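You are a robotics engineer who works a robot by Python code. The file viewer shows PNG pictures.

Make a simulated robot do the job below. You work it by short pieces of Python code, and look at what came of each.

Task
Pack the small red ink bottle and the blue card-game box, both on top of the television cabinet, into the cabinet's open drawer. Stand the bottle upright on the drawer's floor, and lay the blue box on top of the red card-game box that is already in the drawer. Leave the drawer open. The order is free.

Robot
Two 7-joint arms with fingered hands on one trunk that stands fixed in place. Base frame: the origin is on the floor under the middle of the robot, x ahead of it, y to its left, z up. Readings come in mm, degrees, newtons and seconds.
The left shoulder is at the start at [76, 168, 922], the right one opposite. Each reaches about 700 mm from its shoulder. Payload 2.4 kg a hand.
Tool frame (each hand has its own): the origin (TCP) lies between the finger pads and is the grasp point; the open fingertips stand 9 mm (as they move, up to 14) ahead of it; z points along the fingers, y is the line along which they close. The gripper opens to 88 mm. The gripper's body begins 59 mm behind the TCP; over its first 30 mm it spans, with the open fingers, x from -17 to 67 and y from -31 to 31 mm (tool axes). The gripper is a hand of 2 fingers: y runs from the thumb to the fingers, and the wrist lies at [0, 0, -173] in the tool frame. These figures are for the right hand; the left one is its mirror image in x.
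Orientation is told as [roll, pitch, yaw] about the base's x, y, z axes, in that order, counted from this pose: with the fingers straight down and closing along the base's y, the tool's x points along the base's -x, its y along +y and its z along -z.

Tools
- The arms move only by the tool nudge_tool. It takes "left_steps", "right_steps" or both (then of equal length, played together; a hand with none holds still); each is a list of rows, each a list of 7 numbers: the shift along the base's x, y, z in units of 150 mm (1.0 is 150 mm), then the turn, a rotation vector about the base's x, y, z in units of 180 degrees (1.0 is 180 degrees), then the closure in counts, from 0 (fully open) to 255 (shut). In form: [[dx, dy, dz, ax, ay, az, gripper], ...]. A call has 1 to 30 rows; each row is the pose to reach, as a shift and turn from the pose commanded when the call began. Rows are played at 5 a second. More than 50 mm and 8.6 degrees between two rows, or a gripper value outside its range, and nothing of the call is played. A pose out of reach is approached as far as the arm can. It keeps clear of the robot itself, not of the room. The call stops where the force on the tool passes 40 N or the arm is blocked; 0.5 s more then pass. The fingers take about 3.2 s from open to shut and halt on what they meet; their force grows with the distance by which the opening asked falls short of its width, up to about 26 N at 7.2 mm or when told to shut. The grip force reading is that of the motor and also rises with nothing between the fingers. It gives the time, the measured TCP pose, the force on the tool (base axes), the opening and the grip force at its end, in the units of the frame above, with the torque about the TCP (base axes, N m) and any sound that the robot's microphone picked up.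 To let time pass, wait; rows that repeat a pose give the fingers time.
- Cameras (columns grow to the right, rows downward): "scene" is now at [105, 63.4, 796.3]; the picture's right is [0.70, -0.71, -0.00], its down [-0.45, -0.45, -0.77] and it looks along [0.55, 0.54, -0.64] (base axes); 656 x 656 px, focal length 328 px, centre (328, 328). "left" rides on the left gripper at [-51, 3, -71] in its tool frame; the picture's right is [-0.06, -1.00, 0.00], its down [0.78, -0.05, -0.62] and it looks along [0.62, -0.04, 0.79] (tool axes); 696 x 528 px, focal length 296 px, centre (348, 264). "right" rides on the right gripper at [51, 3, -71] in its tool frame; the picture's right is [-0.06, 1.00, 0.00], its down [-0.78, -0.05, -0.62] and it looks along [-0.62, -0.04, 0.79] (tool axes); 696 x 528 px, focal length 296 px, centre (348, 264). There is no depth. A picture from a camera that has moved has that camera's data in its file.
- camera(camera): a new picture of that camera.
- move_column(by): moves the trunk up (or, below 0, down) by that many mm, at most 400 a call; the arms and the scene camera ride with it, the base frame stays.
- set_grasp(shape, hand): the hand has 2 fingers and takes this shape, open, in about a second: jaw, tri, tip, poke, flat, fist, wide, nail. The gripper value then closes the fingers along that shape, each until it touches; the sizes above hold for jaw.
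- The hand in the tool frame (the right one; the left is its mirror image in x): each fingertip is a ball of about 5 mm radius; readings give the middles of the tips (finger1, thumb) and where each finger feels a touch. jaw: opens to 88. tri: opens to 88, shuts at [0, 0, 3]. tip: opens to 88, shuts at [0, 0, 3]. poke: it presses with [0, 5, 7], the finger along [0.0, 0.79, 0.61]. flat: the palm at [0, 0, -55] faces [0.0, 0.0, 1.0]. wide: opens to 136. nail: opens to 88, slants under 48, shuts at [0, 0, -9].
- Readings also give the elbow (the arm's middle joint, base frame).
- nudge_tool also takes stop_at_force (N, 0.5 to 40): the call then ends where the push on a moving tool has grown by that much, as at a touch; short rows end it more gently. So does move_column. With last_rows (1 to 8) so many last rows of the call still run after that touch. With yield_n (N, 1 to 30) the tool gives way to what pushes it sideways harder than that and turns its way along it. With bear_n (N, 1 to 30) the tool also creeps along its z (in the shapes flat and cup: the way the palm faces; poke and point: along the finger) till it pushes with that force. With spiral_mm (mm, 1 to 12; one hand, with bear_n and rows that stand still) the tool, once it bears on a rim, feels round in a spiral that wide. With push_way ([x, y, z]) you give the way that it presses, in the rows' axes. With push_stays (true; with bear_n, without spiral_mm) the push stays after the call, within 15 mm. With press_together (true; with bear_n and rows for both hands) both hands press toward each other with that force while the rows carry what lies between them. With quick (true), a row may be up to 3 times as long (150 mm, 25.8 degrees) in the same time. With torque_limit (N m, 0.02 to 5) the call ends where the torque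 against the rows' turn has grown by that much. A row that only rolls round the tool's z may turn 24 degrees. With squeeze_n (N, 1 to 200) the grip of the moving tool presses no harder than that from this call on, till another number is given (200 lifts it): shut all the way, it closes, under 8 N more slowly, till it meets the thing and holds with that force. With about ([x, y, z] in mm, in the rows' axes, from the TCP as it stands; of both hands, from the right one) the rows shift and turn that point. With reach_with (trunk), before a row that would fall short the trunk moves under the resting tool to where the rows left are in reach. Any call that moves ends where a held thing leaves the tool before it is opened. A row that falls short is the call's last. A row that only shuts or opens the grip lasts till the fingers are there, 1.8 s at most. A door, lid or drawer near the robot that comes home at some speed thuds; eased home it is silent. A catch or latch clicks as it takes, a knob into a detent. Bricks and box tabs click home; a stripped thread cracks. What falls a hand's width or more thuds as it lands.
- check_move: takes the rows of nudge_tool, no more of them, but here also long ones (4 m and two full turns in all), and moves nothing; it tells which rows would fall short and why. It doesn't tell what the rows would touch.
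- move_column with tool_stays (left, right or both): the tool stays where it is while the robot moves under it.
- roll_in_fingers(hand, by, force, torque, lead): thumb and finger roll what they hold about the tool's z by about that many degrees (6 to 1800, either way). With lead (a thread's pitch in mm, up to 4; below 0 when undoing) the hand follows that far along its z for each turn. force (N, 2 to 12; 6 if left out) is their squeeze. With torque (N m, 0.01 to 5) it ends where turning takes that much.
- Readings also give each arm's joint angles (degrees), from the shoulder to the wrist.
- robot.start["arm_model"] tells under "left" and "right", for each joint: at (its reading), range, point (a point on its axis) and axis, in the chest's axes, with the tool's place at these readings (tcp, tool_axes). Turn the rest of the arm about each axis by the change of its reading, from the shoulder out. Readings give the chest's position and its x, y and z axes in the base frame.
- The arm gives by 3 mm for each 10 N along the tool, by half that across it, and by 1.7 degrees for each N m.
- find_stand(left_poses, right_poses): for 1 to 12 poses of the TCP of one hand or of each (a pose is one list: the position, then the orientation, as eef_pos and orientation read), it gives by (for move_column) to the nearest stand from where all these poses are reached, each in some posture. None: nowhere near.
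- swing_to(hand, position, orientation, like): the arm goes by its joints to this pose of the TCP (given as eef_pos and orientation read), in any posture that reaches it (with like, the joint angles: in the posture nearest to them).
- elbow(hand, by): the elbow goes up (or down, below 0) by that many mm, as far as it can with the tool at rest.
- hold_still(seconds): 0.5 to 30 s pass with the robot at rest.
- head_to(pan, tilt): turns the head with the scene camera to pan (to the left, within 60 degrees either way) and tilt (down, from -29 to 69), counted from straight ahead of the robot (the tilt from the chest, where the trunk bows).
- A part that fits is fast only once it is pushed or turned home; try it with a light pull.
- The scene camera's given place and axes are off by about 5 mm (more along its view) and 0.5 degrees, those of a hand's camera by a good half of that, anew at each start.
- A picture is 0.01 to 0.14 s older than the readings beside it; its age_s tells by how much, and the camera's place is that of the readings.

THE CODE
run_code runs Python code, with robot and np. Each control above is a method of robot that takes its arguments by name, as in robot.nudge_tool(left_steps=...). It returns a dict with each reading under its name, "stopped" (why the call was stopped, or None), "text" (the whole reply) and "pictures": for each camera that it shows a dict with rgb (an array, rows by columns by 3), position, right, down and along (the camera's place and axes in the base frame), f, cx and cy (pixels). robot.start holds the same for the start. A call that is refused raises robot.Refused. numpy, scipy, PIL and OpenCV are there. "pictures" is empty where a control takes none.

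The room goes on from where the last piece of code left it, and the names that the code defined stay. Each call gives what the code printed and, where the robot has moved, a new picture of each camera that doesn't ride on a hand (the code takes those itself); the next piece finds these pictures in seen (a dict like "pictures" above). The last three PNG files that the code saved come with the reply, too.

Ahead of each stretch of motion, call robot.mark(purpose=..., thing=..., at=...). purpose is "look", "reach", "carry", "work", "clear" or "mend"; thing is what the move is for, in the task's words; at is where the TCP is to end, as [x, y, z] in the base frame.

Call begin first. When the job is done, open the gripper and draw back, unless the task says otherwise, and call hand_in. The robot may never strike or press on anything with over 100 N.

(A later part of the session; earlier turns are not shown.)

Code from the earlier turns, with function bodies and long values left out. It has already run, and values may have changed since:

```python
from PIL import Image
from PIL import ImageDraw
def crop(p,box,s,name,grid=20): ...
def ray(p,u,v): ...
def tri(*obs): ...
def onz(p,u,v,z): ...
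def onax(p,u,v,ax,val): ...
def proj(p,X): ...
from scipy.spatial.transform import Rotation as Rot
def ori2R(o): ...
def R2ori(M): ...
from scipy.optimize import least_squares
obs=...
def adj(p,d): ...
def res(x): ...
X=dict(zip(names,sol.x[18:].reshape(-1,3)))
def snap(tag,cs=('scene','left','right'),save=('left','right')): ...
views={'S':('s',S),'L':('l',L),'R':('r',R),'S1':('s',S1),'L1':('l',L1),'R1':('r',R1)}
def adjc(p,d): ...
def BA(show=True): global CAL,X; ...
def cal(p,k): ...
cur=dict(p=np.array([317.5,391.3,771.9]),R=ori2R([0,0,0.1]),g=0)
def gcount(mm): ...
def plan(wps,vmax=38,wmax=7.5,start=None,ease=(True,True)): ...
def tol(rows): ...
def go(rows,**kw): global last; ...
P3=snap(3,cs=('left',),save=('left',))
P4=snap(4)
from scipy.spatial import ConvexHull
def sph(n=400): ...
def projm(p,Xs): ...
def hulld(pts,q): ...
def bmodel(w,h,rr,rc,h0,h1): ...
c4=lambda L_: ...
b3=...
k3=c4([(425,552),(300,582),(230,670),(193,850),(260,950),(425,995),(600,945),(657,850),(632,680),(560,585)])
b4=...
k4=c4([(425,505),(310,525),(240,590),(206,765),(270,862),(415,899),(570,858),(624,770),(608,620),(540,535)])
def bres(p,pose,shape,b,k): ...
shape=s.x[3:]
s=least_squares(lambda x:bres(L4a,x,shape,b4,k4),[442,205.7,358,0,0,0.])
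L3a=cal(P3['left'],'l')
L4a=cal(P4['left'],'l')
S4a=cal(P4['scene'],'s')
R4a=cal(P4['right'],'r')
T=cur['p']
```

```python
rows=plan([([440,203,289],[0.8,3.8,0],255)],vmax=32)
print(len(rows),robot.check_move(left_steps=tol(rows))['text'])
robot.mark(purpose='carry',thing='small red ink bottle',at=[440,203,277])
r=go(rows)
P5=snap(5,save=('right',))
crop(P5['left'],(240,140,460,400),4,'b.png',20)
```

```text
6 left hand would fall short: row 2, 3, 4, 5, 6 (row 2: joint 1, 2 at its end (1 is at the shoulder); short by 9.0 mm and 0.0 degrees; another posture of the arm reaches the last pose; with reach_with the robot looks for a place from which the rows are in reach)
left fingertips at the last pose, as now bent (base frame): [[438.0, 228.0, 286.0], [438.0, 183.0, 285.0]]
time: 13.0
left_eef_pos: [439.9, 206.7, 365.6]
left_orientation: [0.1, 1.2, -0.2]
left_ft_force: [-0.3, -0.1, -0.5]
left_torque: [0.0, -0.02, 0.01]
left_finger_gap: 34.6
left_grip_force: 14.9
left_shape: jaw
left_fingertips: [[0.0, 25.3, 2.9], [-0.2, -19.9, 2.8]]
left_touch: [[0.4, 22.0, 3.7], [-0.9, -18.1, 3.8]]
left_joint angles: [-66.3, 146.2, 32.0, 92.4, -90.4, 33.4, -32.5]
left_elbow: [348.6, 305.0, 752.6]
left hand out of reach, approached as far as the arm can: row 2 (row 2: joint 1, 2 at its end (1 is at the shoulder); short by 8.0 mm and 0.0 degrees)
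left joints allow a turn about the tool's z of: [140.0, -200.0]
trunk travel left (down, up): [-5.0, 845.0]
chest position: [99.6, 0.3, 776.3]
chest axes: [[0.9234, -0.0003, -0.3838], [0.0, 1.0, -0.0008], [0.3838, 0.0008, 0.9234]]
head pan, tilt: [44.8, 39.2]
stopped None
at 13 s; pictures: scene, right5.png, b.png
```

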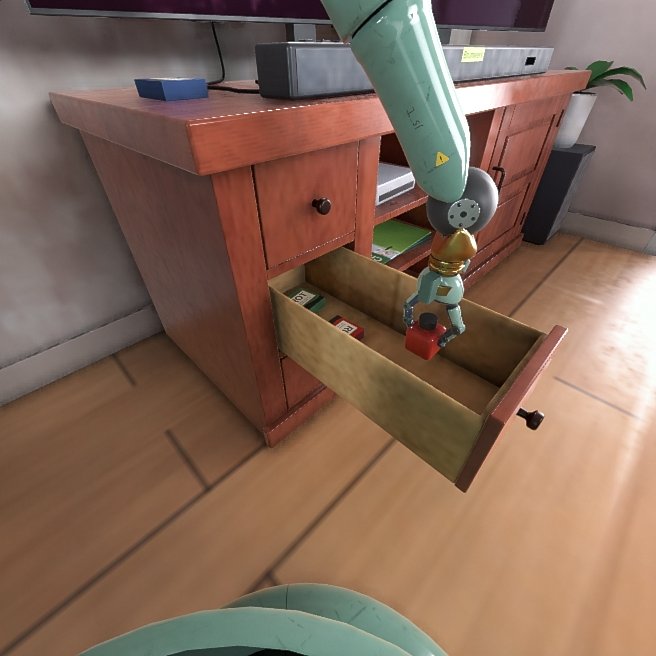

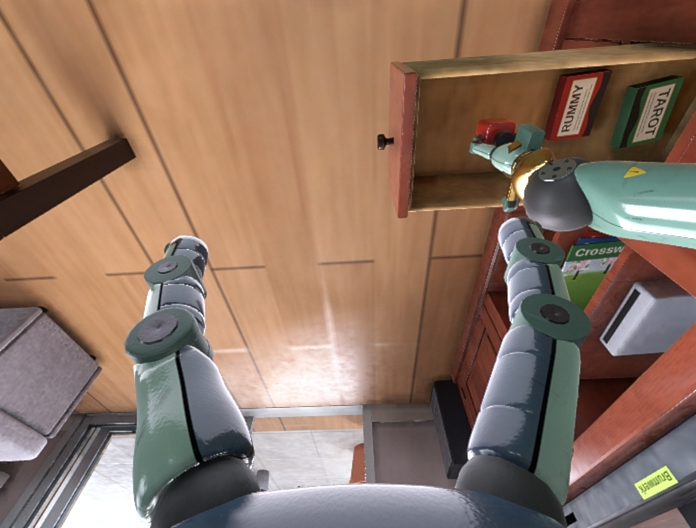

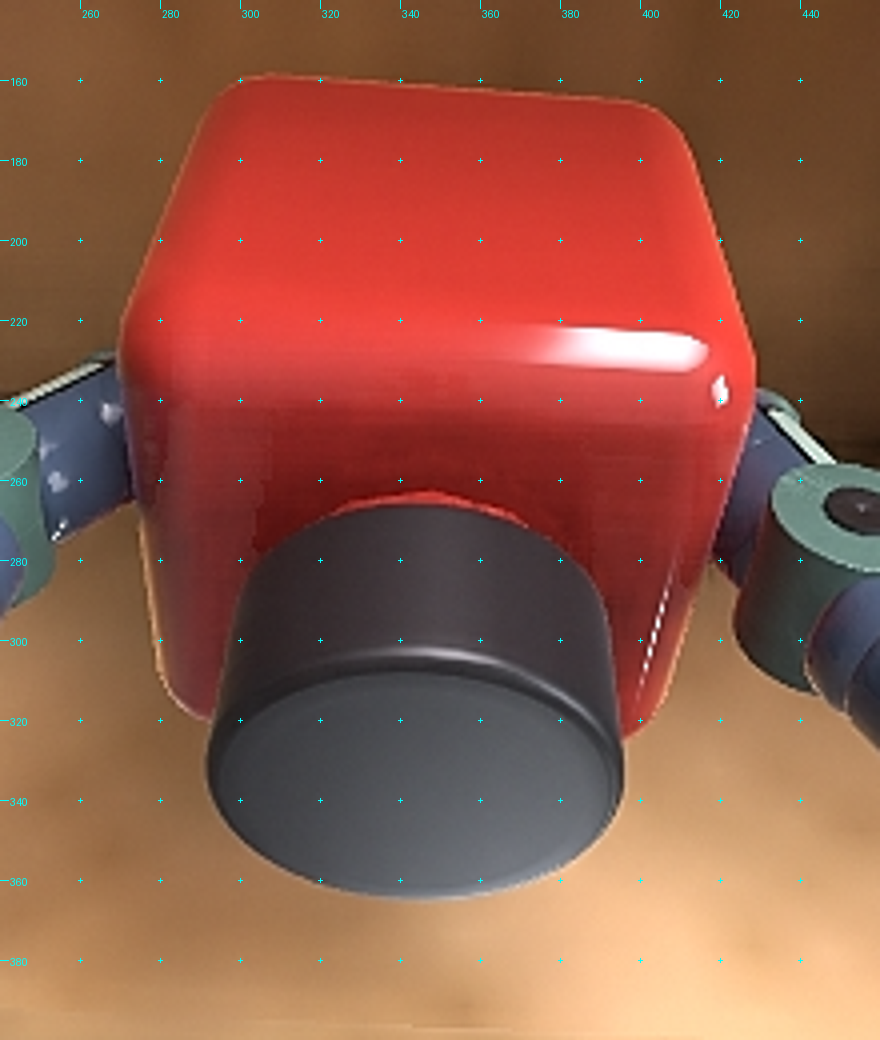

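```python
AM=robot.start['arm_model']['left']
AP=np.array(AM['point']);AA=np.array(AM['axis']);AA/=np.linalg.norm(AA,axis=1)[:,None];AT=np.array(AM['at']);RG=np.array(AM['range'])
def chest(r): return np.array(r['chest position']),np.array(r['chest axes']).T
CH=chest(last)
def rodr(a,t):
    K=np.array([[0,-a[2],a[1]],[a[2],0,-a[0]],[-a[1],a[0],0]]);return np.eye(3)+np.sin(t)*K+(1-np.cos(t))*K@K
def fk(q,ch=None):
    c,C=ch or CH
    M=np.eye(3);t=np.zeros(3);pts=[]
    for i in range(7):
        pts.append(M@AP[i]+t)
        Ri=rodr(AA[i],np.radians(q[i]-AT[i]))
        t=M@(AP[i]-Ri@AP[i])+t;M=M@Ri
    return C@(M@np.array(AM['tcp'])+t)+c,C@M@np.array(AM['tool_axes']).T,np.array(pts)@C.T+c
qA=np.array(last['left_joint angles']);p,M,pts=fk(qA);print(p,R2ori(M),pts[3],pts[5],pts[1])
def ik(p,o,q0,j1=None,ch=None):
    Rt=ori2R(o)
    def f(q):
        a,M,_=fk(q,ch)
        return np.r_[a-p,3*Rot.from_matrix(M@Rt.T).as_rotvec(degrees=True),0.01*(q-q0),0 if j1 is None else (q[0]-j1)]
    s=least_squares(f,np.clip(q0,RG[:,0]+.1,RG[:,1]-.1),bounds=(RG[:,0],RG[:,1]));return s.x,np.linalg.norm(s.fun[:6])
for tgt in([440,203,420],[440,203,470]):
  for j1 in (50,70,90):
    qB,e=ik(np.array(tgt),[0.8,3.8,0],np.array([80,40,-110,95,-90,50,-30.]),j1)
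    print(tgt,qB,round(e,2))
    for s in np.linspace(0,1,11):
        p,M,pts=fk(qA+(qB-qA)*s);print('   ',p,R2ori(M),pts[3],pts[5])
```

```text
[438.2 204.9 368.7] [ 0.2  0.9 -0.3] [348.1 304.9 752.2] [441.  204.3 541.7] [114.8 166.7 769.9]
[440, 203, 420] [  50.    40.1  -39.2   98.3 -130.8   99.1  -54.8] 0.01
    [438.2 204.9 368.7] [ 0.2  0.9 -0.3] [348.1 304.9 752.2] [441.  204.3 541.7]
    [457.8 315.6 418.5] [10.8 -3.8  5.2] [316.6 347.6 790.9] [449.6 282.5 588.1]
    [443.7 405.3 461.9] [17.9 -6.8 11.7] [273.  383.3 813.7] [435.6 349.3 625.4]
    [407.9 467.4 485.8] [21.5 -7.9 18.8] [224.6 410.8 817. ] [407.5 400.3 645.3]
    [366.1 498.6 485.6] [22.1 -6.8 25.1] [179.5 428.9 800.6] [376.4 431.8 644.8]
    [333.3 499.1 465. ] [20.2 -3.9 29.5] [145.2 436.7 767.5] [353.3 441.8 627. ]
    [319.9 471.8 433.8] [16.7  0.3 30.7] [127.5 434.1 723.4] [345.9 429.6 599.6]
    [329.  422.  404.6] [12.   4.4 28. ] [129.3 421.2 675.7] [357.3 396.3 573.4]
    [357.5 356.3 388.5] [ 7.   6.9 21.4] [150.5 398.4 632.5] [384.5 344.4 559. ]
    [397.8 281.3 392.9] [ 2.7  6.8 11.6] [187.7 366.8 601.1] [419.5 277.6 564.4]
    [440. 203. 420.] [0.8 3.8 0. ] [235.  327.7 586.9] [451.5 200.6 592.6]
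[440, 203, 420] [  70.    50.3  -69.9   98.3 -115.6   83.6  -44.7] 0.0
    [438.2 204.9 368.7] [ 0.2  0.9 -0.3] [348.1 304.9 752.2] [441.  204.3 541.7]
    [459.  322.1 423.1] [11.2 -4.4  6.7] [318.1 345.  798. ] [450.1 287.4 592.3]
    [442.6 415.7 470.5] [17.9 -8.2 15. ] [274.6 379.2 826.5] [433.8 358.4 633.5]
    [402.7 478.  494.9] [20.4 -9.7 23.7] [226.  406.3 833.8] [401.9 411.8 654.7]
    [358.3 505.6 491.2] [19.6 -8.6 31.4] [181.6 425.3 820.1] [367.7 443.5 652.4]
    [326.5 499.5 465.5] [16.5 -5.  36.3] [149.7 435.5 789. ] [344.1 451.4 630.7]
    [317.3 464.5 430.8] [12.3  0.  37.1] [136.4 436.7 747.5] [339.5 435.3 599.9]
    [331.4 408.4 401.4] [ 7.4  4.7 33.1] [144.1 428.9 704.6] [355.3 397.6 572.4]
    [362.5 340.2 387.9] [ 2.7  7.4 24.8] [171.5 412.6 669. ] [386.2 342.1 559.3]
    [401.4 269.2 394.6] [-0.1  7.  13.2] [213.9 388.6 648.2] [421.9 274.4 566.3]
    [440. 203. 420.] [0.8 3.8 0. ] [263.7 358.1 647.2] [451.5 200.6 592.6]
[440, 203, 420] [  90.    51.7  -97.4   98.3 -105.8   70.9  -39.7] 0.0
    [438.2 204.9 368.7] [ 0.2  0.9 -0.3] [348.1 304.9 752.2] [441.  204.3 541.7]
    [459.8 332.4 428.5] [11.6 -5.2  8.1] [316.7 345.3 804.5] [449.5 295.8 597.2]
    [437.9 432.  479.3] [17.7 -9.7 18.2] [269.6 379.9 836.6] [427.9 373.3 641.8]
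    [390.4 494.  501. ] [ 18.8 -11.5  28.7] [217.5 407.2 843.9] [388.6 429.5 661.5]
    [341.9 514.9 489.2] [16.3 -9.7 37.6] [171.8 426.1 827.3] [349.3 459.4 652.8]
    [312.4 497.2 454.4] [11.9 -4.9 42.7] [142.6 436.1 792.7] [326.  461.3 623. ]
    [310.4 449.2 414.8] [ 6.7  1.2 42.6] [136.  436.9 749.8] [326.9 436.9 586.6]
    [331.9 382.9 387. ] [ 1.5  6.4 36.8] [153.1 428.9 709.8] [350.2 390.9 558.9]
    [366.4 311.9 379.5] [-2.6  8.7 26.4] [189.9 413.  683.1] [386.4 330.4 550.3]
    [403.9 248.7 392. ] [-3.5  7.4 13.5] [238.3 390.3 677. ] [423.3 264.2 563.2]
    [440. 203. 420.] [0.8 3.8 0. ] [288.4 361.9 694.8] [451.5 200.6 592.6]
[440, 203, 470] [  50.    37.7  -30.   104.7 -130.9  111.3  -55.1] 0.01
    [438.2 204.9 368.7] [ 0.2  0.9 -0.3] [348.1 304.9 752.2] [441.  204.3 541.7]
    [456.3 311.6 420.2] [10.7 -3.2  5. ] [316.1 348.1 791. ] [449.6 278.8 589.9]
    [442.3 396.8 464.9] [17.8 -5.8 11.5] [271.9 384.2 813.5] [436.6 341.8 628.8]
    [408.1 454.8 490.7] [21.4 -6.6 18.4] [222.9 411.7 816.1] [410.6 389.3 650.8]
    [369.1 482.9 493.8] [21.8 -5.4 24.6] [177.6 429.5 798.8] [382.3 418.2 653.7]
    [339.4 481.9 478.3] [20.  -2.4 28.7] [143.6 436.9 764.6] [361.8 426.9 640.8]
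    [328.2 455.  453.8] [16.4  1.5 29.7] [126.5 433.5 719.4] [356.3 414.9 619.8]
    [338.1 407.5 432.3] [11.7  5.3 26.9] [129.5 419.4 671.1] [367.9 383.3 601. ]
    [365.5 345.6 424.2] [ 6.7  7.4 20.4] [152.2 395.3 627.9] [393.5 334.5 594.5]
    [402.7 275.6 436.1] [ 2.6  7.  11. ] [190.8 362.2 597.1] [425.  272.1 607.6]
    [440. 203. 470.] [0.8 3.8 0. ] [239.2 321.4 584.3] [451.5 200.6 642.6]
[440, 203, 470] [  70.    51.8  -61.2  104.7 -113.3   93.2  -43.6] 0.0
    [438.2 204.9 368.7] [ 0.2  0.9 -0.3] [348.1 304.9 752.2] [441.  204.3 541.7]
    [458.2 315.7 424.5] [11.  -3.9  6.5] [318.7 344.1 798.3] [450.7 281.8 593.9]
    [443.6 403.3 473.2] [17.5 -7.2 14.6] [276.  377.8 827.5] [436.7 347.8 636.9]
    [407.4 461.2 500.4] [20.  -8.6 23.1] [228.2 404.7 835.9] [408.4 397.4 661.1]
    [367.1 486.6 501.7] [19.2 -7.4 30.6] [184.2 423.9 823.5] [377.9 427.1 663.8]
    [338.6 480.7 483. ] [16.1 -3.9 35.3] [152.2 434.8 794. ] [357.1 435.  648.8]
    [330.6 448.2 456.3] [11.9  0.8 36. ] [138.3 437.  753.9] [353.5 420.9 625.6]
    [343.7 396.1 434.7] [ 7.   5.2 32.1] [145.  430.5 711.9] [368.2 386.6 605.7]
    [372.  332.7 428. ] [ 2.5  7.6 23.9] [171.2 415.7 676.8] [396.1 335.2 599.3]
    [406.8 266.1 440.2] [-0.2  7.  12.7] [212.4 393.3 656. ] [427.4 271.4 611.8]
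    [440. 203. 470.] [0.8 3.8 0. ] [261.4 364.3 654.4] [451.5 200.6 642.6]
[440, 203, 470] [  90.    55.1  -87.8  104.7 -104.2   80.7  -39.3] 0.0
    [438.2 204.9 368.7] [ 0.2  0.9 -0.3] [348.1 304.9 752.2] [441.  204.3 541.7]
    [460.  324.8 430.1] [11.4 -4.7  7.7] [318.  343.8 805. ] [450.8 289.  599.1]
    [441.5 418.2 483. ] [17.6 -8.9 17.3] [272.3 377.4 838.4] [432.7 360.9 645.9]
    [399.2 476.8 509. ] [ 18.8 -10.5  27.3] [221.2 404.3 848. ] [398.2 413.5 670.1]
    [355.3 497.5 504.2] [16.4 -8.9 35.9] [175.8 423.6 834.2] [363.2 442.8 668.1]
    [328.3 482.8 477.9] [12.1 -4.5 40.9] [145.6 434.8 802.4] [342.2 446.8 646.6]
    [326.1 439.9 446.6] [ 7.   1.3 40.8] [136.8 437.4 761.7] [342.7 426.6 618.3]
    [345.4 379.2 425.5] [ 1.8  6.1 35.4] [151.  431.9 722.8] [363.6 385.5 597.4]
    [376.6 312.5 422.9] [-2.3  8.3 25.5] [184.7 418.6 695.8] [396.2 329.4 593.9]
    [409.9 250.8 439.2] [-3.2  7.2 13.1] [230.7 398.6 688.2] [428.7 265.2 610.5]
    [440. 203. 470.] [0.8 3.8 0. ] [279.2 372.8 703.6] [451.5 200.6 642.6]
at 13 s; pictures: none, as the robot has not moved
```

```python
from scipy.optimize import minimize
BOX={'top':([272,408,561],[1750,935,609]),'body':([295,431,0],[1730,930,561]),'knob':([437,403,470],[464,432,496]),
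'nwall':([352,90,243],[362.5,431,370]),'fwall':([540,90,243],[550,431,370]),'front':([351,71,243],[547,96,389]),
'bar':([440,440,609],[1400,530,672]),'tv':([245,715,705],[700,780,1400])}
def bd(Xs,b):
    lo,hi=np.array(b[0]),np.array(b[1]);d=np.maximum(lo-Xs,Xs-hi)
    return np.linalg.norm(np.maximum(d,0),axis=1)+np.minimum(d.max(1),0)
def spheres(q,held=((0,0,8,28),)):
    p,M,pts=fk(q);C=[];Rr=[]
    for s in np.linspace(0.3,1,5): C.append(pts[1]+(pts[3]-pts[1])*s);Rr.append(50)
    for s in np.linspace(0.1,1,9): C.append(pts[3]+(pts[5]-pts[3])*s);Rr.append(42 if s<.85 else 36)
    for x,y,z,r_ in ((0,0,-125,28),(0,0,-78,31),(-51,0,-80,22),(26,0,-75,11),(26,0,-95,11),(0,40,-25,12),(0,-40,-25,12))+tuple(held):
        C.append(p+M@[x,y,z]);Rr.append(r_)
    return np.array(C),np.array(Rr),p,M,pts
def clear(q,**k):
    C,Rr,p,M,pts=spheres(q,**k);d={n:(bd(C,b)-Rr).min() for n,b in BOX.items()};n=min(d,key=d.get);return d[n],n,p,M,pts
qB,e=ik(np.array([440,203,400]),[0.8,3.8,0],np.array([70,50,-70,95,-115,80,-45.]),70);print(qB,e)
def path(qs,n=9):
    return np.concatenate([[qs[0]]]+[[a+(b-a)*s for s in np.linspace(0,1,n)[1:]] for a,b in zip(qs[:-1],qs[1:])])
def cost(qM):
    c=0;ps=[]
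    for q in path([qA,qM,qB]):
        d,n,p,M,pts=clear(q);ps.append(p)
        c+=0.5*max(0,(25 if n in('nwall','fwall','front') else 40)-d)**2+0.02*np.degrees(np.arccos(min(1,-M[2,2])))**2
    return c+np.linalg.norm(np.diff(ps,axis=0),axis=1).sum()
best=None
for j1 in(-40,0):
    q0,e=ik(np.array([292,314,472]),[0,0,0],np.array([j1,90,0,95,-90,60,-80.]),j1)
    s=minimize(cost,q0,bounds=[(a+4,b-4) for a,b in RG],method='L-BFGS-B',options=dict(maxiter=60,eps=1e-3));print(q0,s.x,s.fun)
    if best is None or s.fun<best.fun: best=s
qM=best.x
for q in path([qA,qM,qB]):
    d,n,p,M,pts=clear(q);print(round(d),n,p,R2ori(M),pts[3],pts[5])
```

```text
[  70.    49.1  -73.1   95.2 -116.3   79.8  -45.2] 0.00010289927141368228
[ -40.    78.    33.4  132.1 -114.7   72.6  -53.3] [ -25.2   85.2   31.7  140.  -101.8   80.8  -53.4] 1492.0911465278994
[   0.   109.   -23.9  132.1 -110.8   43.7  -39.2] [ 51.1 133.8 -28.4 140.  -52.7  54.5 -40.9] 1361.9759366266958
48 nwall [438.2 204.9 368.7] [ 0.2  0.9 -0.3] [348.1 304.9 752.2] [441.  204.3 541.7]
69 fwall [458.1 236.9 431. ] [ 4.3 -1.6  1.8] [340.1 313.8 808.6] [453.7 224.  603.5]
92 knob [462.7 266.2 492.1] [ 7.1 -3.9  5.4] [318.4 322.5 860.2] [453.  243.9 663.4]
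71 top [453.1 290.3 548.1] [ 8.3 -6.  10. ] [284.9 331.2 903.6] [440.  262.6 718.4]
57 top [432.1 306.8 595.6] [ 7.5 -7.5 15.4] [242.4 339.7 936.2] [416.5 279.1 765.7]
66 top [403.4 314.2 632.7] [ 4.7 -8.2 20.8] [194.2 348.  956.2] [385.4 292.3 803.3]
77 top [371.2 311.6 659. ] [ 0.  -7.9 25.6] [143.8 355.9 962.8] [350.  301.4 830.4]
96 top [339.  299.2 676. ] [-6.  -6.4 29.2] [ 94.8 363.6 956.2] [313.4 305.8 846.9]
119 top [308.9 278.  686.2] [-13.   -4.2  30.6] [ 50.7 370.8 937.5] [278.4 305.3 854.2]
87 top [329.1 297.8 664. ] [-15.4  -4.   29.6] [ 64.6 401.3 897.7] [296.5 332.1 830.4]
55 top [348.5 311.2 632.2] [-16.5  -3.   28.2] [ 84.2 422.9 855.1] [317.6 350.3 797.8]
40 top [367.1 315.7 593. ] [-16.3  -1.6  26.1] [108.8 435.2 811.7] [341.6 357.2 759. ]
40 top [384.6 309.9 549.7] [-14.9   0.   23. ] [137.5 437.5 769.6] [367.3 351.  716.8]
53 top [400.5 294.2 505.7] [-12.5   1.6  18.8] [169.1 430.  730.3] [393.  331.2 674.5]
32 top [414.7 269.7 464.4] [-9.   2.9 13.5] [202.  413.1 695.4] [417.  298.2 635. ]
21 top [427.6 238.7 428.4] [-4.6  3.7  7.2] [234.8 387.4 666.2] [437.1 253.9 600.5]
14 top [440. 203. 400.] [0.8 3.8 0. ] [265.7 354.  643.4] [451.5 200.6 572.6]
at 13 s; pictures: none, as the robot has not moved
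```

```python
for z in (400,278):
  for j1 in (30,40,50,60,70,80,90,100,110):
    q,e=ik(np.array([440,203,z]),[0.8,3.8,0],np.array([j1,40,-70,95,-115,80,-45.]),j1);d,n,p,M,pts=clear(q);print(z,q,round(e,1),round(d),n,pts[3])
res_=[]
for jb in (35,105):
  qB,e=ik(np.array([440,203,400]),[0.8,3.8,0],np.array([jb,40,-70,95,-115,80,-45.]),jb)
  for q0 in ([-30,85,30,130,-105,75,-50],[10,90,-15,130,-105,65,-50],[70,95,-75,130,-105,65,-50]):
    s=minimize(cost,np.array(q0,float),bounds=[(a+4,b-4) for a,b in RG],method='L-BFGS-B',options=dict(maxiter=40,eps=1e-3));print(jb,s.x,s.fun);res_.append((s.fun,s.x,qB))
res_.sort(key=lambda a:a[0]);_,qM,qB=res_[0]
for q in path([qA,qM,qB]):
    d,n,p,M,pts=clear(q);print(round(d),n,p,R2ori(M),pts[3],pts[5])
```

```text
400 [  36.3   14.2   -6.9   95.9 -164.   111.2  -81.6] 1.9 51 nwall [204.7 229.9 521.4]
400 [  40.    26.2  -20.5   95.2 -148.5  106.1  -68.7] 0.0 52 nwall [214.4 277.6 542.6]
400 [  50.    40.   -42.1   95.2 -131.3   94.9  -55.2] 0.0 40 top [234.6 326.4 585.5]
400 [  60.    46.1  -58.4   95.2 -122.5   86.7  -49.1] 0.0 17 top [251.1 345.3 617. ]
400 [  70.    49.1  -73.1   95.2 -116.3   79.8  -45.2] 0.0 14 top [265.7 354.  643.4]
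400 [  80.    50.3  -87.2   95.2 -111.    73.4  -42.3] 0.0 27 top [279.5 357.1 667.3]
400 [  90.    49.8 -101.2   95.2 -105.9   66.8  -39.9] 0.0 47 top [293.3 355.7 690.8]
400 [ 100.    47.6 -115.6   95.2 -100.5   59.5  -38. ] 0.0 52 nwall [308.4 349.5 715.4]
400 [ 110.    42.9 -131.1   95.2  -93.6   50.6  -36.7] 0.0 52 nwall [326.1 335.6 743.1]
278 [  37.    13.3  -13.2   67.8 -164.    83.2  -83. ] 2.5 24 fwall [207.8 222.9 520.8]
278 [  40.    19.   -24.2   66.5 -155.1   81.   -76.7] 0.0 22 fwall [217.5 244.3 530.6]
278 [  50.    30.6  -52.3   66.5 -135.1   72.   -63.4] 0.0 22 fwall [243.  285.5 561.8]
278 [  60.    34.9  -73.    66.5 -122.9   64.   -56.5] 0.0 22 fwall [265.8 299.9 587.4]
278 [  70.    36.   -92.1   66.5 -112.4   56.2  -51.8] 0.0 22 fwall [287.8 303.3 610.9]
278 [  80.    34.3 -111.4   66.5 -101.4   47.6  -48.4] 0.0 22 fwall [310.4 297.8 634.2]
278 [  90.    28.9 -132.9   66.5  -86.4   36.8  -47.3] 0.0 22 fwall [335.6 279.8 658.8]
278 [  95.4   23.5 -147.    67.   -73.4   29.   -49.4] 1.0 22 fwall [351.1 260.7 674. ]
278 [  95.9   23.8 -147.    67.9  -74.6   28.9  -48.2] 3.2 23 fwall [351.4 262.2 676.1]
35 [  -7.2   66.6   12.6  135.6 -118.8   78.1  -39.2] 527.8007935911556
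35 [  -7.3   66.5   12.8  135.6 -118.8   78.2  -39.5] 527.7972180760856
35 [  5.  106.  -39.7 138.6 -97.6  14.7 -83.4] 686.6691428036786
105 [ -4.7 103.2  28.4 140.  -88.8  83.8 -50. ] 704.5604277770319
105 [ 22.8 104.1 -10.1 140.  -96.   67.1 -49.8] 638.1754939588509
105 [ 20.8 112.5 -10.1 140.  -92.1  62.4  18.9] 664.2715523606835
48 nwall [438.2 204.9 368.7] [ 0.2  0.9 -0.3] [348.1 304.9 752.2] [441.  204.3 541.7]
46 nwall [432.7 262.8 401.4] [4.3 0.2 3. ] [320.8 343.8 777.5] [433.9 249.9 573.9]
47 nwall [416.8 305.4 429.3] [ 6.6 -0.5  6.4] [285.1 377.2 793.8] [417.6 285.6 601.1]
48 knob [395.4 332.  450.3] [ 7.1 -1.1  9.5] [244.3 403.9 799.1] [395.7 310.4 621.9]
40 body [373.4 343.  464.3] [ 6.  -1.8 12.1] [201.9 423.1 792.5] [371.9 324.3 636.3]
40 top [354.7 339.7 472.9] [ 3.5 -2.8 13.8] [161.9 434.3 774.2] [349.1 327.7 645.3]
46 top [342.2 324.3 478.7] [-0.2 -4.3 14.8] [127.7 437.1 745.7] [329.7 321.6 651.2]
50 top [336.9 299.1 485.2] [-4.7 -6.5 15. ] [102.2 431.3 709.2] [314.5 307.8 656.5]
61 top [338.5 267.1 495.5] [-9.8 -9.7 14.8] [ 87.7 417.1 668. ] [303.2 288.3 663.5]
47 top [353.6 287.7 481.6] [ -7.3 -11.6  16.1] [ 86.  403.3 639.4] [314.4 299.3 649.7]
39 top [365.6 301.  465.5] [ -5.  -12.   16.8] [ 90.2 386.1 611.5] [326.9 305.3 634. ]
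41 top [376.1 305.6 448. ] [ -3.1 -11.1  16.6] [100.  365.9 585.7] [341.6 305.2 617.5]
31 nwall [386.7 301.  430.7] [-1.6 -9.1 15.6] [114.9 342.9 563. ] [359.  298.4 601.4]
24 nwall [398.3 287.4 415.4] [-0.5 -6.4 13.4] [134.  317.4 544.6] [379.3 284.5 587.3]
28 nwall [411.2 265.5 404.1] [ 0.2 -3.2 10.1] [156.5 289.7 531.2] [402.  263.3 576.9]
38 nwall [425.2 236.9 398.6] [0.6 0.3 5.6] [181.1 260.4 523.6] [426.3 235.3 571.5]
52 nwall [439.6 203.  399.9] [ 0.8  3.7 -0. ] [206.5 229.7 522. ] [450.8 200.8 572.5]
at 13 s; pictures: none, as the robot has not moved
```

```python
qB,e=ik(np.array([440,203,400]),[0.8,3.8,0],np.array([100,40,-110,95,-100,60,-38.]),100)
bnds=[(a+4,b-4) for a,b in RG];bnds[3]=(6,138)
s=minimize(cost,np.array([22.8,104.1,-10.1,138,-96,67.1,-49.8]),bounds=bnds,method='L-BFGS-B',options=dict(maxiter=60,eps=1e-3));qM=s.x;print(qM,s.fun,qB)
for q in path([qA,qM,qB]):
    d,n,p,M,pts=clear(q);print(round(d),n,p,R2ori(M),pts[3],pts[5])
for t in (18,20,22):
  for j1 in (90,110,130):
    q,e=ik(np.array([370,648,620]),[0,-t,89],np.array([j1,60,-100,40,-80,70,-120.]),j1);d,n,p,M,pts=clear(q,held=());print('pick',t,q,round(e,1),round(d),n,pts[3])
for j1 in (40,50,60,70,80,85,90):
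    q,e=ik(np.array([431,370,283]),[0,-19,4],np.array([j1,45,-100,60,-100,50,-50.]),j1);C,Rr,p,M,pts=spheres(q,held=())
    print('place',q,round(e,1),{n:round((bd(C,b)-Rr).min()) for n,b in BOX.items() if n in('top','body','knob','nwall')},pts[3])
```

```text
[ 23.4 101.   -8.7 138.  -94.7  67.  -49.8] 630.818544346771 [ 100.    47.6 -115.7   95.2 -100.5   59.5  -38. ]
48 nwall [438.2 204.9 368.7] [ 0.2  0.9 -0.3] [348.1 304.9 752.2] [441.  204.3 541.7]
66 nwall [448.  250.3 416.6] [ 4.7 -1.1  0.1] [331.7 328.8 793.2] [444.8 236.2 589. ]
69 knob [445.6 285.3 460.7] [ 7.6 -2.6  1. ] [306.5 350.9 826.5] [438.3 262.5 632. ]
55 knob [434.4 308.8 498. ] [ 8.8 -3.7  1.9] [275.2 371.  850.1] [424.2 282.2 668.6]
40 top [418.3 320.3 527.3] [ 8.4 -4.7  2.4] [241.1 388.8 862.7] [405.4 294.6 697.9]
39 top [400.8 320.2 549.3] [ 6.7 -5.6  1.9] [207.7 404.  864.4] [384.7 299.5 720.3]
48 top [384.8 309.7 565.7] [ 4.1 -6.9  0. ] [178.1 416.5 856.2] [364.2 297.3 737. ]
66 top [371.5 290.6 579.2] [ 1.2 -8.7 -3.4] [155.3 426.2 839.8] [345.2 288.5 750.1]
90 top [360.8 265.2 592. ] [ -1.3 -11.4  -8.6] [141.2 432.9 818. ] [327.5 274.3 761.5]
82 top [367.9 270.7 564.7] [-7.9 -9.9  0.2] [138.1 437.1 784.6] [338.3 294.4 733.5]
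82 top [375.1 264.4 533.5] [-13.3  -6.8   6. ] [145.3 436.2 752.4] [351.  301.8 700.7]
56 top [382.6 248.  501.8] [-16.9  -3.    8.8] [161.9 430.5 724.4] [366.3 296.4 667.1]
39 top [390.1 226.  471.9] [-18.3   0.6   9.1] [186.1 420.4 703.5] [383.2 280.2 636.1]
33 top [397.4 204.5 445.5] [-17.4   3.5   7.6] [215.6 406.5 691.4] [400.5 257.2 610.2]
35 nwall [406.  190.  423.4] [-13.9   5.1   5.2] [247.7 389.7 689.3] [417.2 232.9 590.6]
35 nwall [418.9 188.2 407. ] [-7.8  5.3  2.5] [279.5 370.4 697.5] [433.7 212.6 577.7]
52 nwall [440. 203. 400.] [0.8 3.8 0. ] [308.4 349.5 715.4] [451.5 200.6 572.6]
pick 18 [  90.    81.   -55.4   47.7 -115.5   86.2  -36.4] 0.0 21 tv [180.9 430.1 759.9]
pick 18 [ 110.    82.1  -82.6   47.7 -108.3   83.1  -35.1] 0.0 21 tv [179.3 430.7 771. ]
pick 18 [ 130.    81.8 -109.1   47.7 -101.9   80.2  -34.3] 0.0 21 tv [178.9 430.6 781. ]
pick 20 [  90.    82.6  -58.1   51.1 -114.9   84.6  -33.7] 0.0 22 top [174.2 431.8 761.4]
pick 20 [ 110.    83.4  -83.6   51.1 -109.5   82.1  -32.7] 0.0 22 top [173.1 432.1 770.8]
pick 20 [ 130.    83.2 -108.5   51.1 -104.6   79.6  -31.9] 0.0 22 top [172.9 432.  779.3]
pick 22 [  90.    84.   -60.3   54.2 -115.    83.2  -31.2] 0.0 22 top [168.4 433.  762.9]
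pick 22 [ 110.    84.6  -84.4   54.2 -110.9   81.1  -30.3] 0.0 22 top [167.7 433.3 770.6]
pick 22 [ 130.    84.4 -108.3   54.2 -107.2   79.1  -29.7] 0.0 22 top [167.5 433.2 777.7]
place [  40.    54.7  -53.2   68.8 -124.5   34.1  -70.2] 0.0 {'top': 2, 'body': 10, 'knob': 40, 'nwall': 2} [183.5 374.6 608.9]
place [  50.    57.6  -71.3   68.8 -121.2   28.4  -63.1] 0.0 {'top': -7, 'body': 10, 'knob': 40, 'nwall': 2} [200.2 381.1 626.3]
place [  60.    58.6  -88.1   68.8 -119.2   23.4  -56.4] 0.0 {'top': -11, 'body': 10, 'knob': 40, 'nwall': 2} [216.1 383.1 640.4]
place [  70.    58.  -104.8   68.8 -118.5   18.4  -48.7] 0.0 {'top': -11, 'body': 10, 'knob': 40, 'nwall': 2} [232.8 381.8 653. ]
place [  80.    55.6 -122.4   68.8 -121.    12.8  -36.8] 0.0 {'top': -7, 'body': 10, 'knob': 40, 'nwall': 2} [252.3 376.6 665.5]
place [  85.    53.4 -132.    68.8 -126.7    9.5  -25.6] 0.0 {'top': -4, 'body': 10, 'knob': 40, 'nwall': 2} [264.2 371.5 671.9]
place [  89.9   50.  -142.9   68.8 -145.7    6.1    0.4] 0.1 {'top': 1, 'body': 10, 'knob': 40, 'nwall': 2} [278.8 363.3 678.6]
at 13 s; pictures: none, as the robot has not moved
```

```python
def upd(r):
    global last,CH
    last=r;CH=chest(r)
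    cur['p']=np.array(r['left_eef_pos'],float);cur['R']=ori2R(r['left_orientation'])
    print('\n'.join(l for l in r['text'].splitlines() if not l.startswith(('right_','chest','head','trunk'))));print('stopped',r['stopped'])
def swing(q,p=None,o=None):
    a,M,_=fk(q)
    r=robot.swing_to(hand='left',position=[float(x) for x in (a if p is None else p)],orientation=[float(x) for x in (R2ori(M) if o is None else o)],like=[float(x) for x in q]);upd(r);return r
robot.mark(purpose='mend',thing='small red ink bottle',at=[440,203,400])
r=swing(qM)
qn=np.array(r['left_joint angles'])
cl=[clear(q)[0] for q in path([qn,qB],17)];print(np.array(cl))
if r['stopped'] is None and min(cl)>22 and r['left_finger_gap']>30:
    r=swing(qB,[440,203,400],[0.8,3.8,0])
P6=snap(6,save=('right',))
crop(P6['left'],(240,140,460,400),4,'b.png',20)
```

```text
time: 16.6
left_eef_pos: [360.6, 265.3, 592.2]
left_orientation: [-1.3, -11.4, -8.6]
left_ft_force: [0.5, 0.0, -0.6]
left_torque: [-0.03, -0.03, 0.01]
left_finger_gap: 34.6
left_grip_force: 15.4
left_shape: jaw
left_fingertips: [[0.0, 25.3, 2.9], [-0.2, -19.9, 2.8]]
left_touch: [[0.4, 22.6, 2.6], [0.1, -17.6, 2.6]]
left_joint angles: [25.3, 101.3, -9.6, 138.7, -94.3, 67.5, -49.5]
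left_elbow: [138.6, 434.7, 819.2]
stopped None
[90.6 84.8 82.7 83.8 84.1 69.4 57.5 47.  39.9 34.2 33.  32.  35.6 33.3
 35.  41.2 51.6]
time: 20.3
left_eef_pos: [439.8, 201.8, 400.3]
left_orientation: [0.6, 3.6, 0.1]
left_ft_force: [-0.5, 0.4, -1.1]
left_torque: [-0.02, 0.02, -0.05]
left_finger_gap: 34.6
left_grip_force: 15.1
left_shape: jaw
left_fingertips: [[0.0, 25.3, 2.9], [-0.2, -19.9, 2.8]]
left_touch: [[-0.3, 22.2, 3.7], [0.2, -18.2, 3.8]]
left_joint angles: [98.3, 48.7, -112.7, 96.6, -102.2, 61.2, -37.4]
left_elbow: [303.1, 352.9, 712.4]
stopped None
at 20 s; pictures: scene, right6.png, b.png
```

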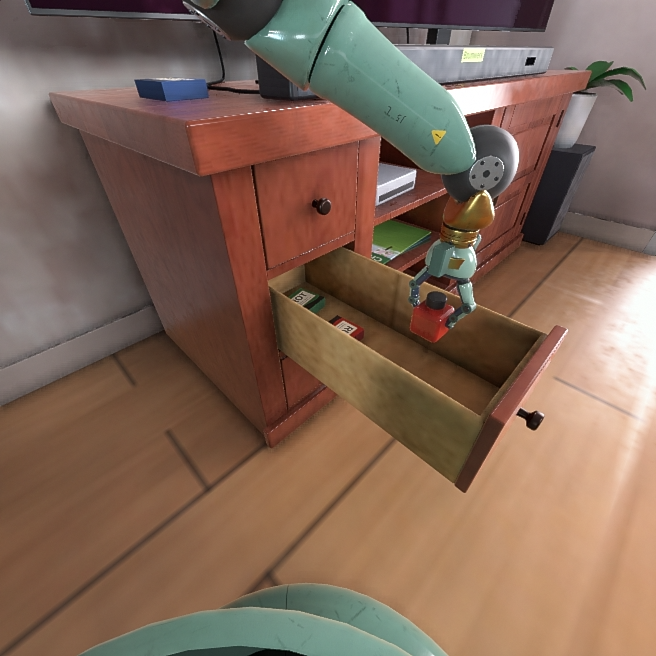

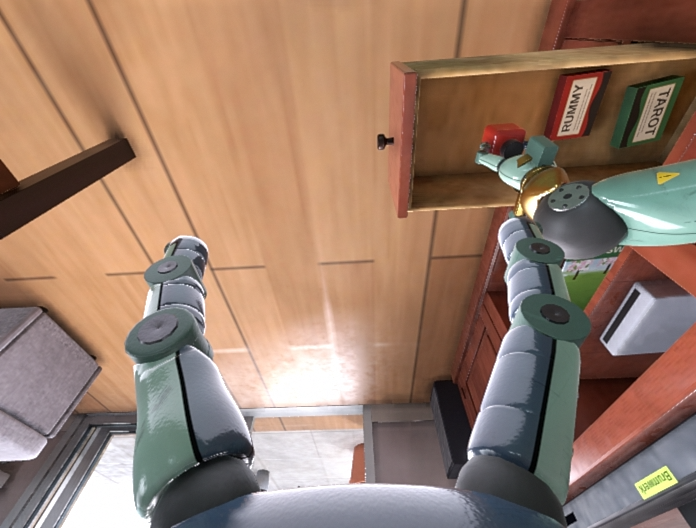

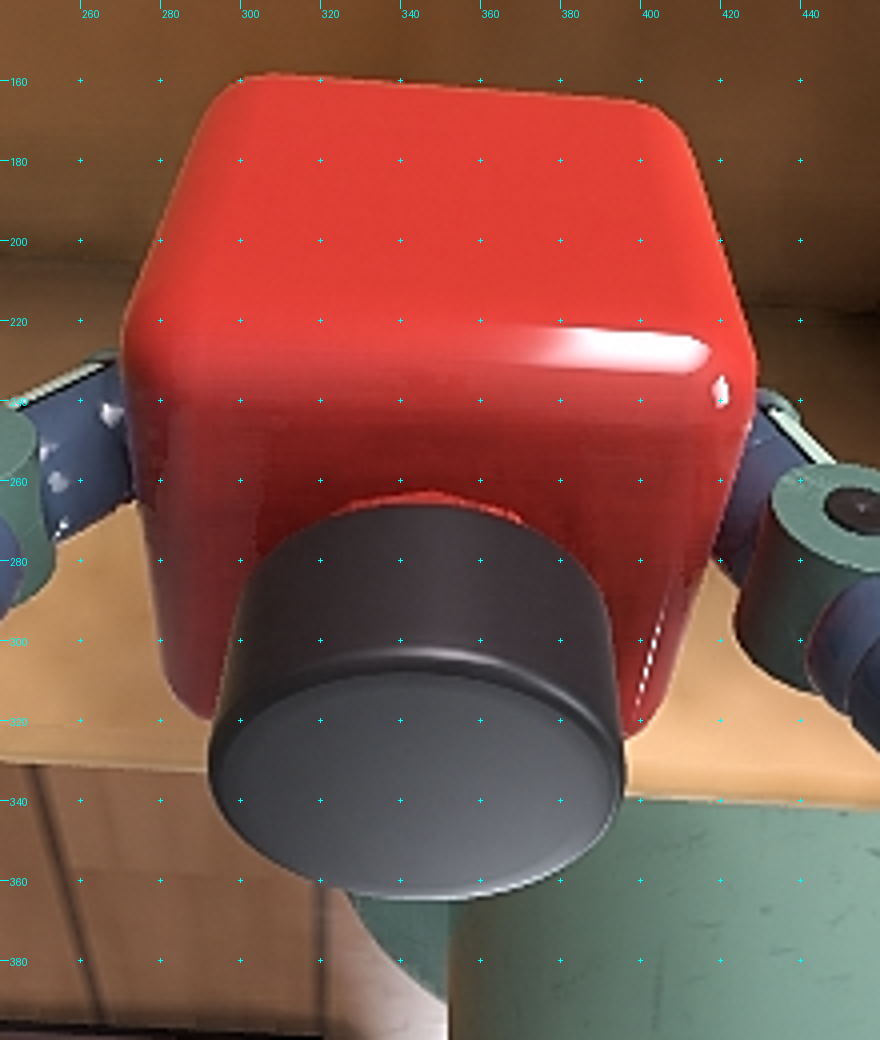

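```python
def ok(rows):
    t=robot.check_move(left_steps=tol(rows))['text'];print(len(rows),t.splitlines()[0]);return t.startswith('every row')
oB=[0.8,3.8,0]
assert ok(plan([([440,203,270],oB,255)],vmax=32))
rows=plan([([440,203,285],oB,255)],vmax=32);assert ok(rows)
robot.mark(purpose='carry',thing='small red ink bottle',at=[440,203,277])
r=go(rows)
if r['stopped'] is None and r['left_ft_force'][2]<1.5:
    r=go([[0,0,-1.3*k/150,0,0,0,255] for k in range(1,12)],stop_at_force=2.5)
P7=snap(7)
```

```text
7 every row is in reach
7 every row is in reach
time: 22.0
left_eef_pos: [439.9, 204.3, 284.3]
left_orientation: [0.8, 4.0, 0.0]
left_ft_force: [0.6, -0.3, -1.2]
left_torque: [0.01, -0.05, 0.0]
left_finger_gap: 34.6
left_grip_force: 15.1
left_shape: jaw
left_fingertips: [[0.0, 25.3, 2.9], [-0.2, -19.9, 2.8]]
left_touch: [[-0.2, 22.0, 2.3], [0.6, -17.2, 2.3]]
left_joint angles: [81.7, 35.8, -112.3, 69.9, -102.1, 48.3, -46.4]
left_elbow: [309.3, 303.3, 644.8]
left joints allow a turn about the tool's z of: [120.0, -220.0]
trunk travel left (down, up): [-5.0, 845.0]
chest position: [100.2, -0.6, 775.4]
chest axes: [[0.9237, -0.0003, -0.3831], [0.0, 1.0, -0.0008], [0.3831, 0.0008, 0.9237]]
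head pan, tilt: [44.8, 39.2]
stopped None
time: 24.2
left_eef_pos: [440.1, 205.1, 276.9]
left_orientation: [0.9, 4.0, 0.0]
left_ft_force: [-0.4, 0.7, -1.2]
left_torque: [0.0, -0.02, 0.01]
left_finger_gap: 34.6
left_grip_force: 15.0
left_shape: jaw
left_fingertips: [[0.0, 25.3, 2.9], [-0.2, -19.9, 2.8]]
left_touch: [[-0.4, 21.8, 2.3], [0.1, -17.7, 2.6]]
left_joint angles: [80.5, 34.6, -112.0, 67.4, -101.5, 47.6, -47.6]
left_elbow: [311.9, 296.9, 636.4]
left joints allow a turn about the tool's z of: [120.0, -220.0]
trunk travel left (down, up): [-5.0, 845.0]
chest position: [100.1, -0.6, 775.4]
chest axes: [[0.9237, -0.0003, -0.3831], [0.0, 1.0, -0.0008], [0.3831, 0.0007, 0.9237]]
head pan, tilt: [44.8, 39.2]
stopped in row 8 (left hand): the force on the tool changed by as much as was asked; the commanded pose now lies on the row's line, as far along as the tool got
stopped stopped in row 8 (left hand): the force on the tool changed by as much as was asked; the commanded pose now lies on the row's line, as far along as the tool got
at 24 s; pictures: scene, left7.png, right7.png
```

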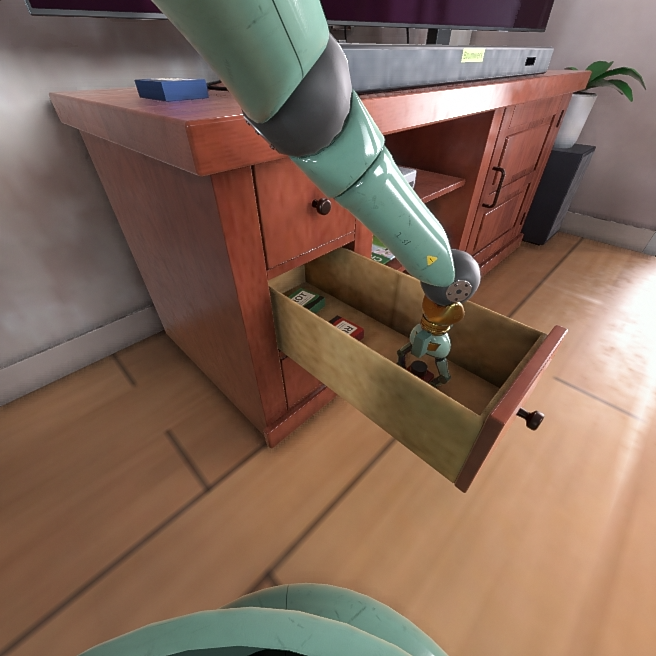

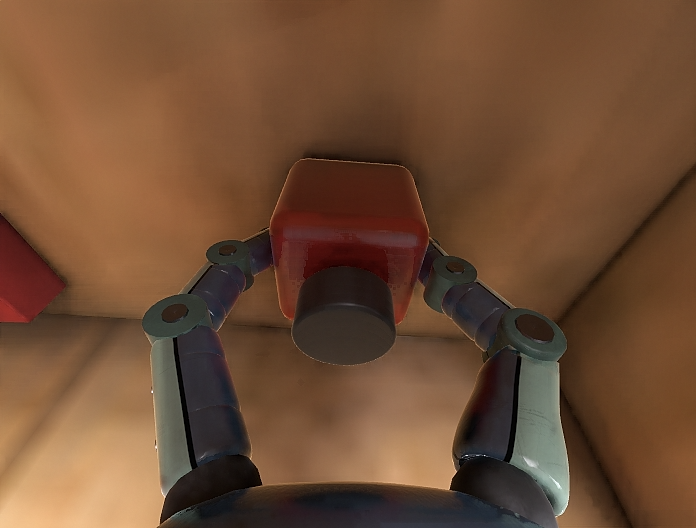

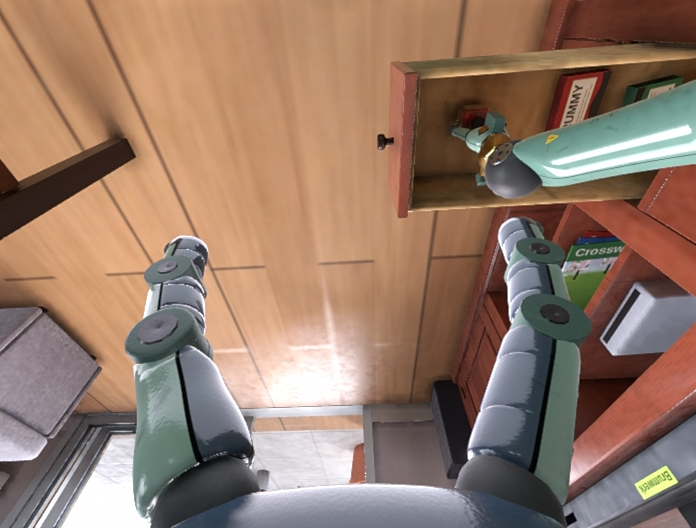

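```python
CH=chest(last);q7=np.array(last['left_joint angles']);p,M,pts=fk(q7);print(p,pts[3],pts[5])
S7=cal(P7['scene'],'s');R7=cal(P7['right'],'r')
def overlay(pc,box,s,name,Cs,Rs):
    im=Image.fromarray(pc['rgb']).crop(box);im=im.resize((im.width*s,im.height*s),Image.BICUBIC);d=ImageDraw.Draw(im)
    for c,r_ in zip(Cs,Rs):
        uv=(projm(pc,c+sph(600)*r_)-box[:2])*s;h=ConvexHull(uv);v=uv[h.vertices];d.line([tuple(a) for a in np.r_[v,v[:1]]],fill=(255,255,0))
    im.save(name)
el=np.array(last['left_elbow']);wr=cur['p']+cur['R']@[0,0,-173]
Cs=[el+(wr-el)*s for s in (0,.3,.55,.8,1)]+[pts[1]+(el-pts[1])*s for s in(.6,.8)];Rs=[35]*7
overlay(S7,(150,0,500,340),3,'a.png',Cs,Rs);overlay(R7,(440,40,696,230),4,'b.png',Cs[1:5],Rs)
```

```text
[439.5 202.3 279. ] [311.4 298.3 635.4] [451.1 199.6 451.6]
at 24 s; pictures: a.png, b.png
```

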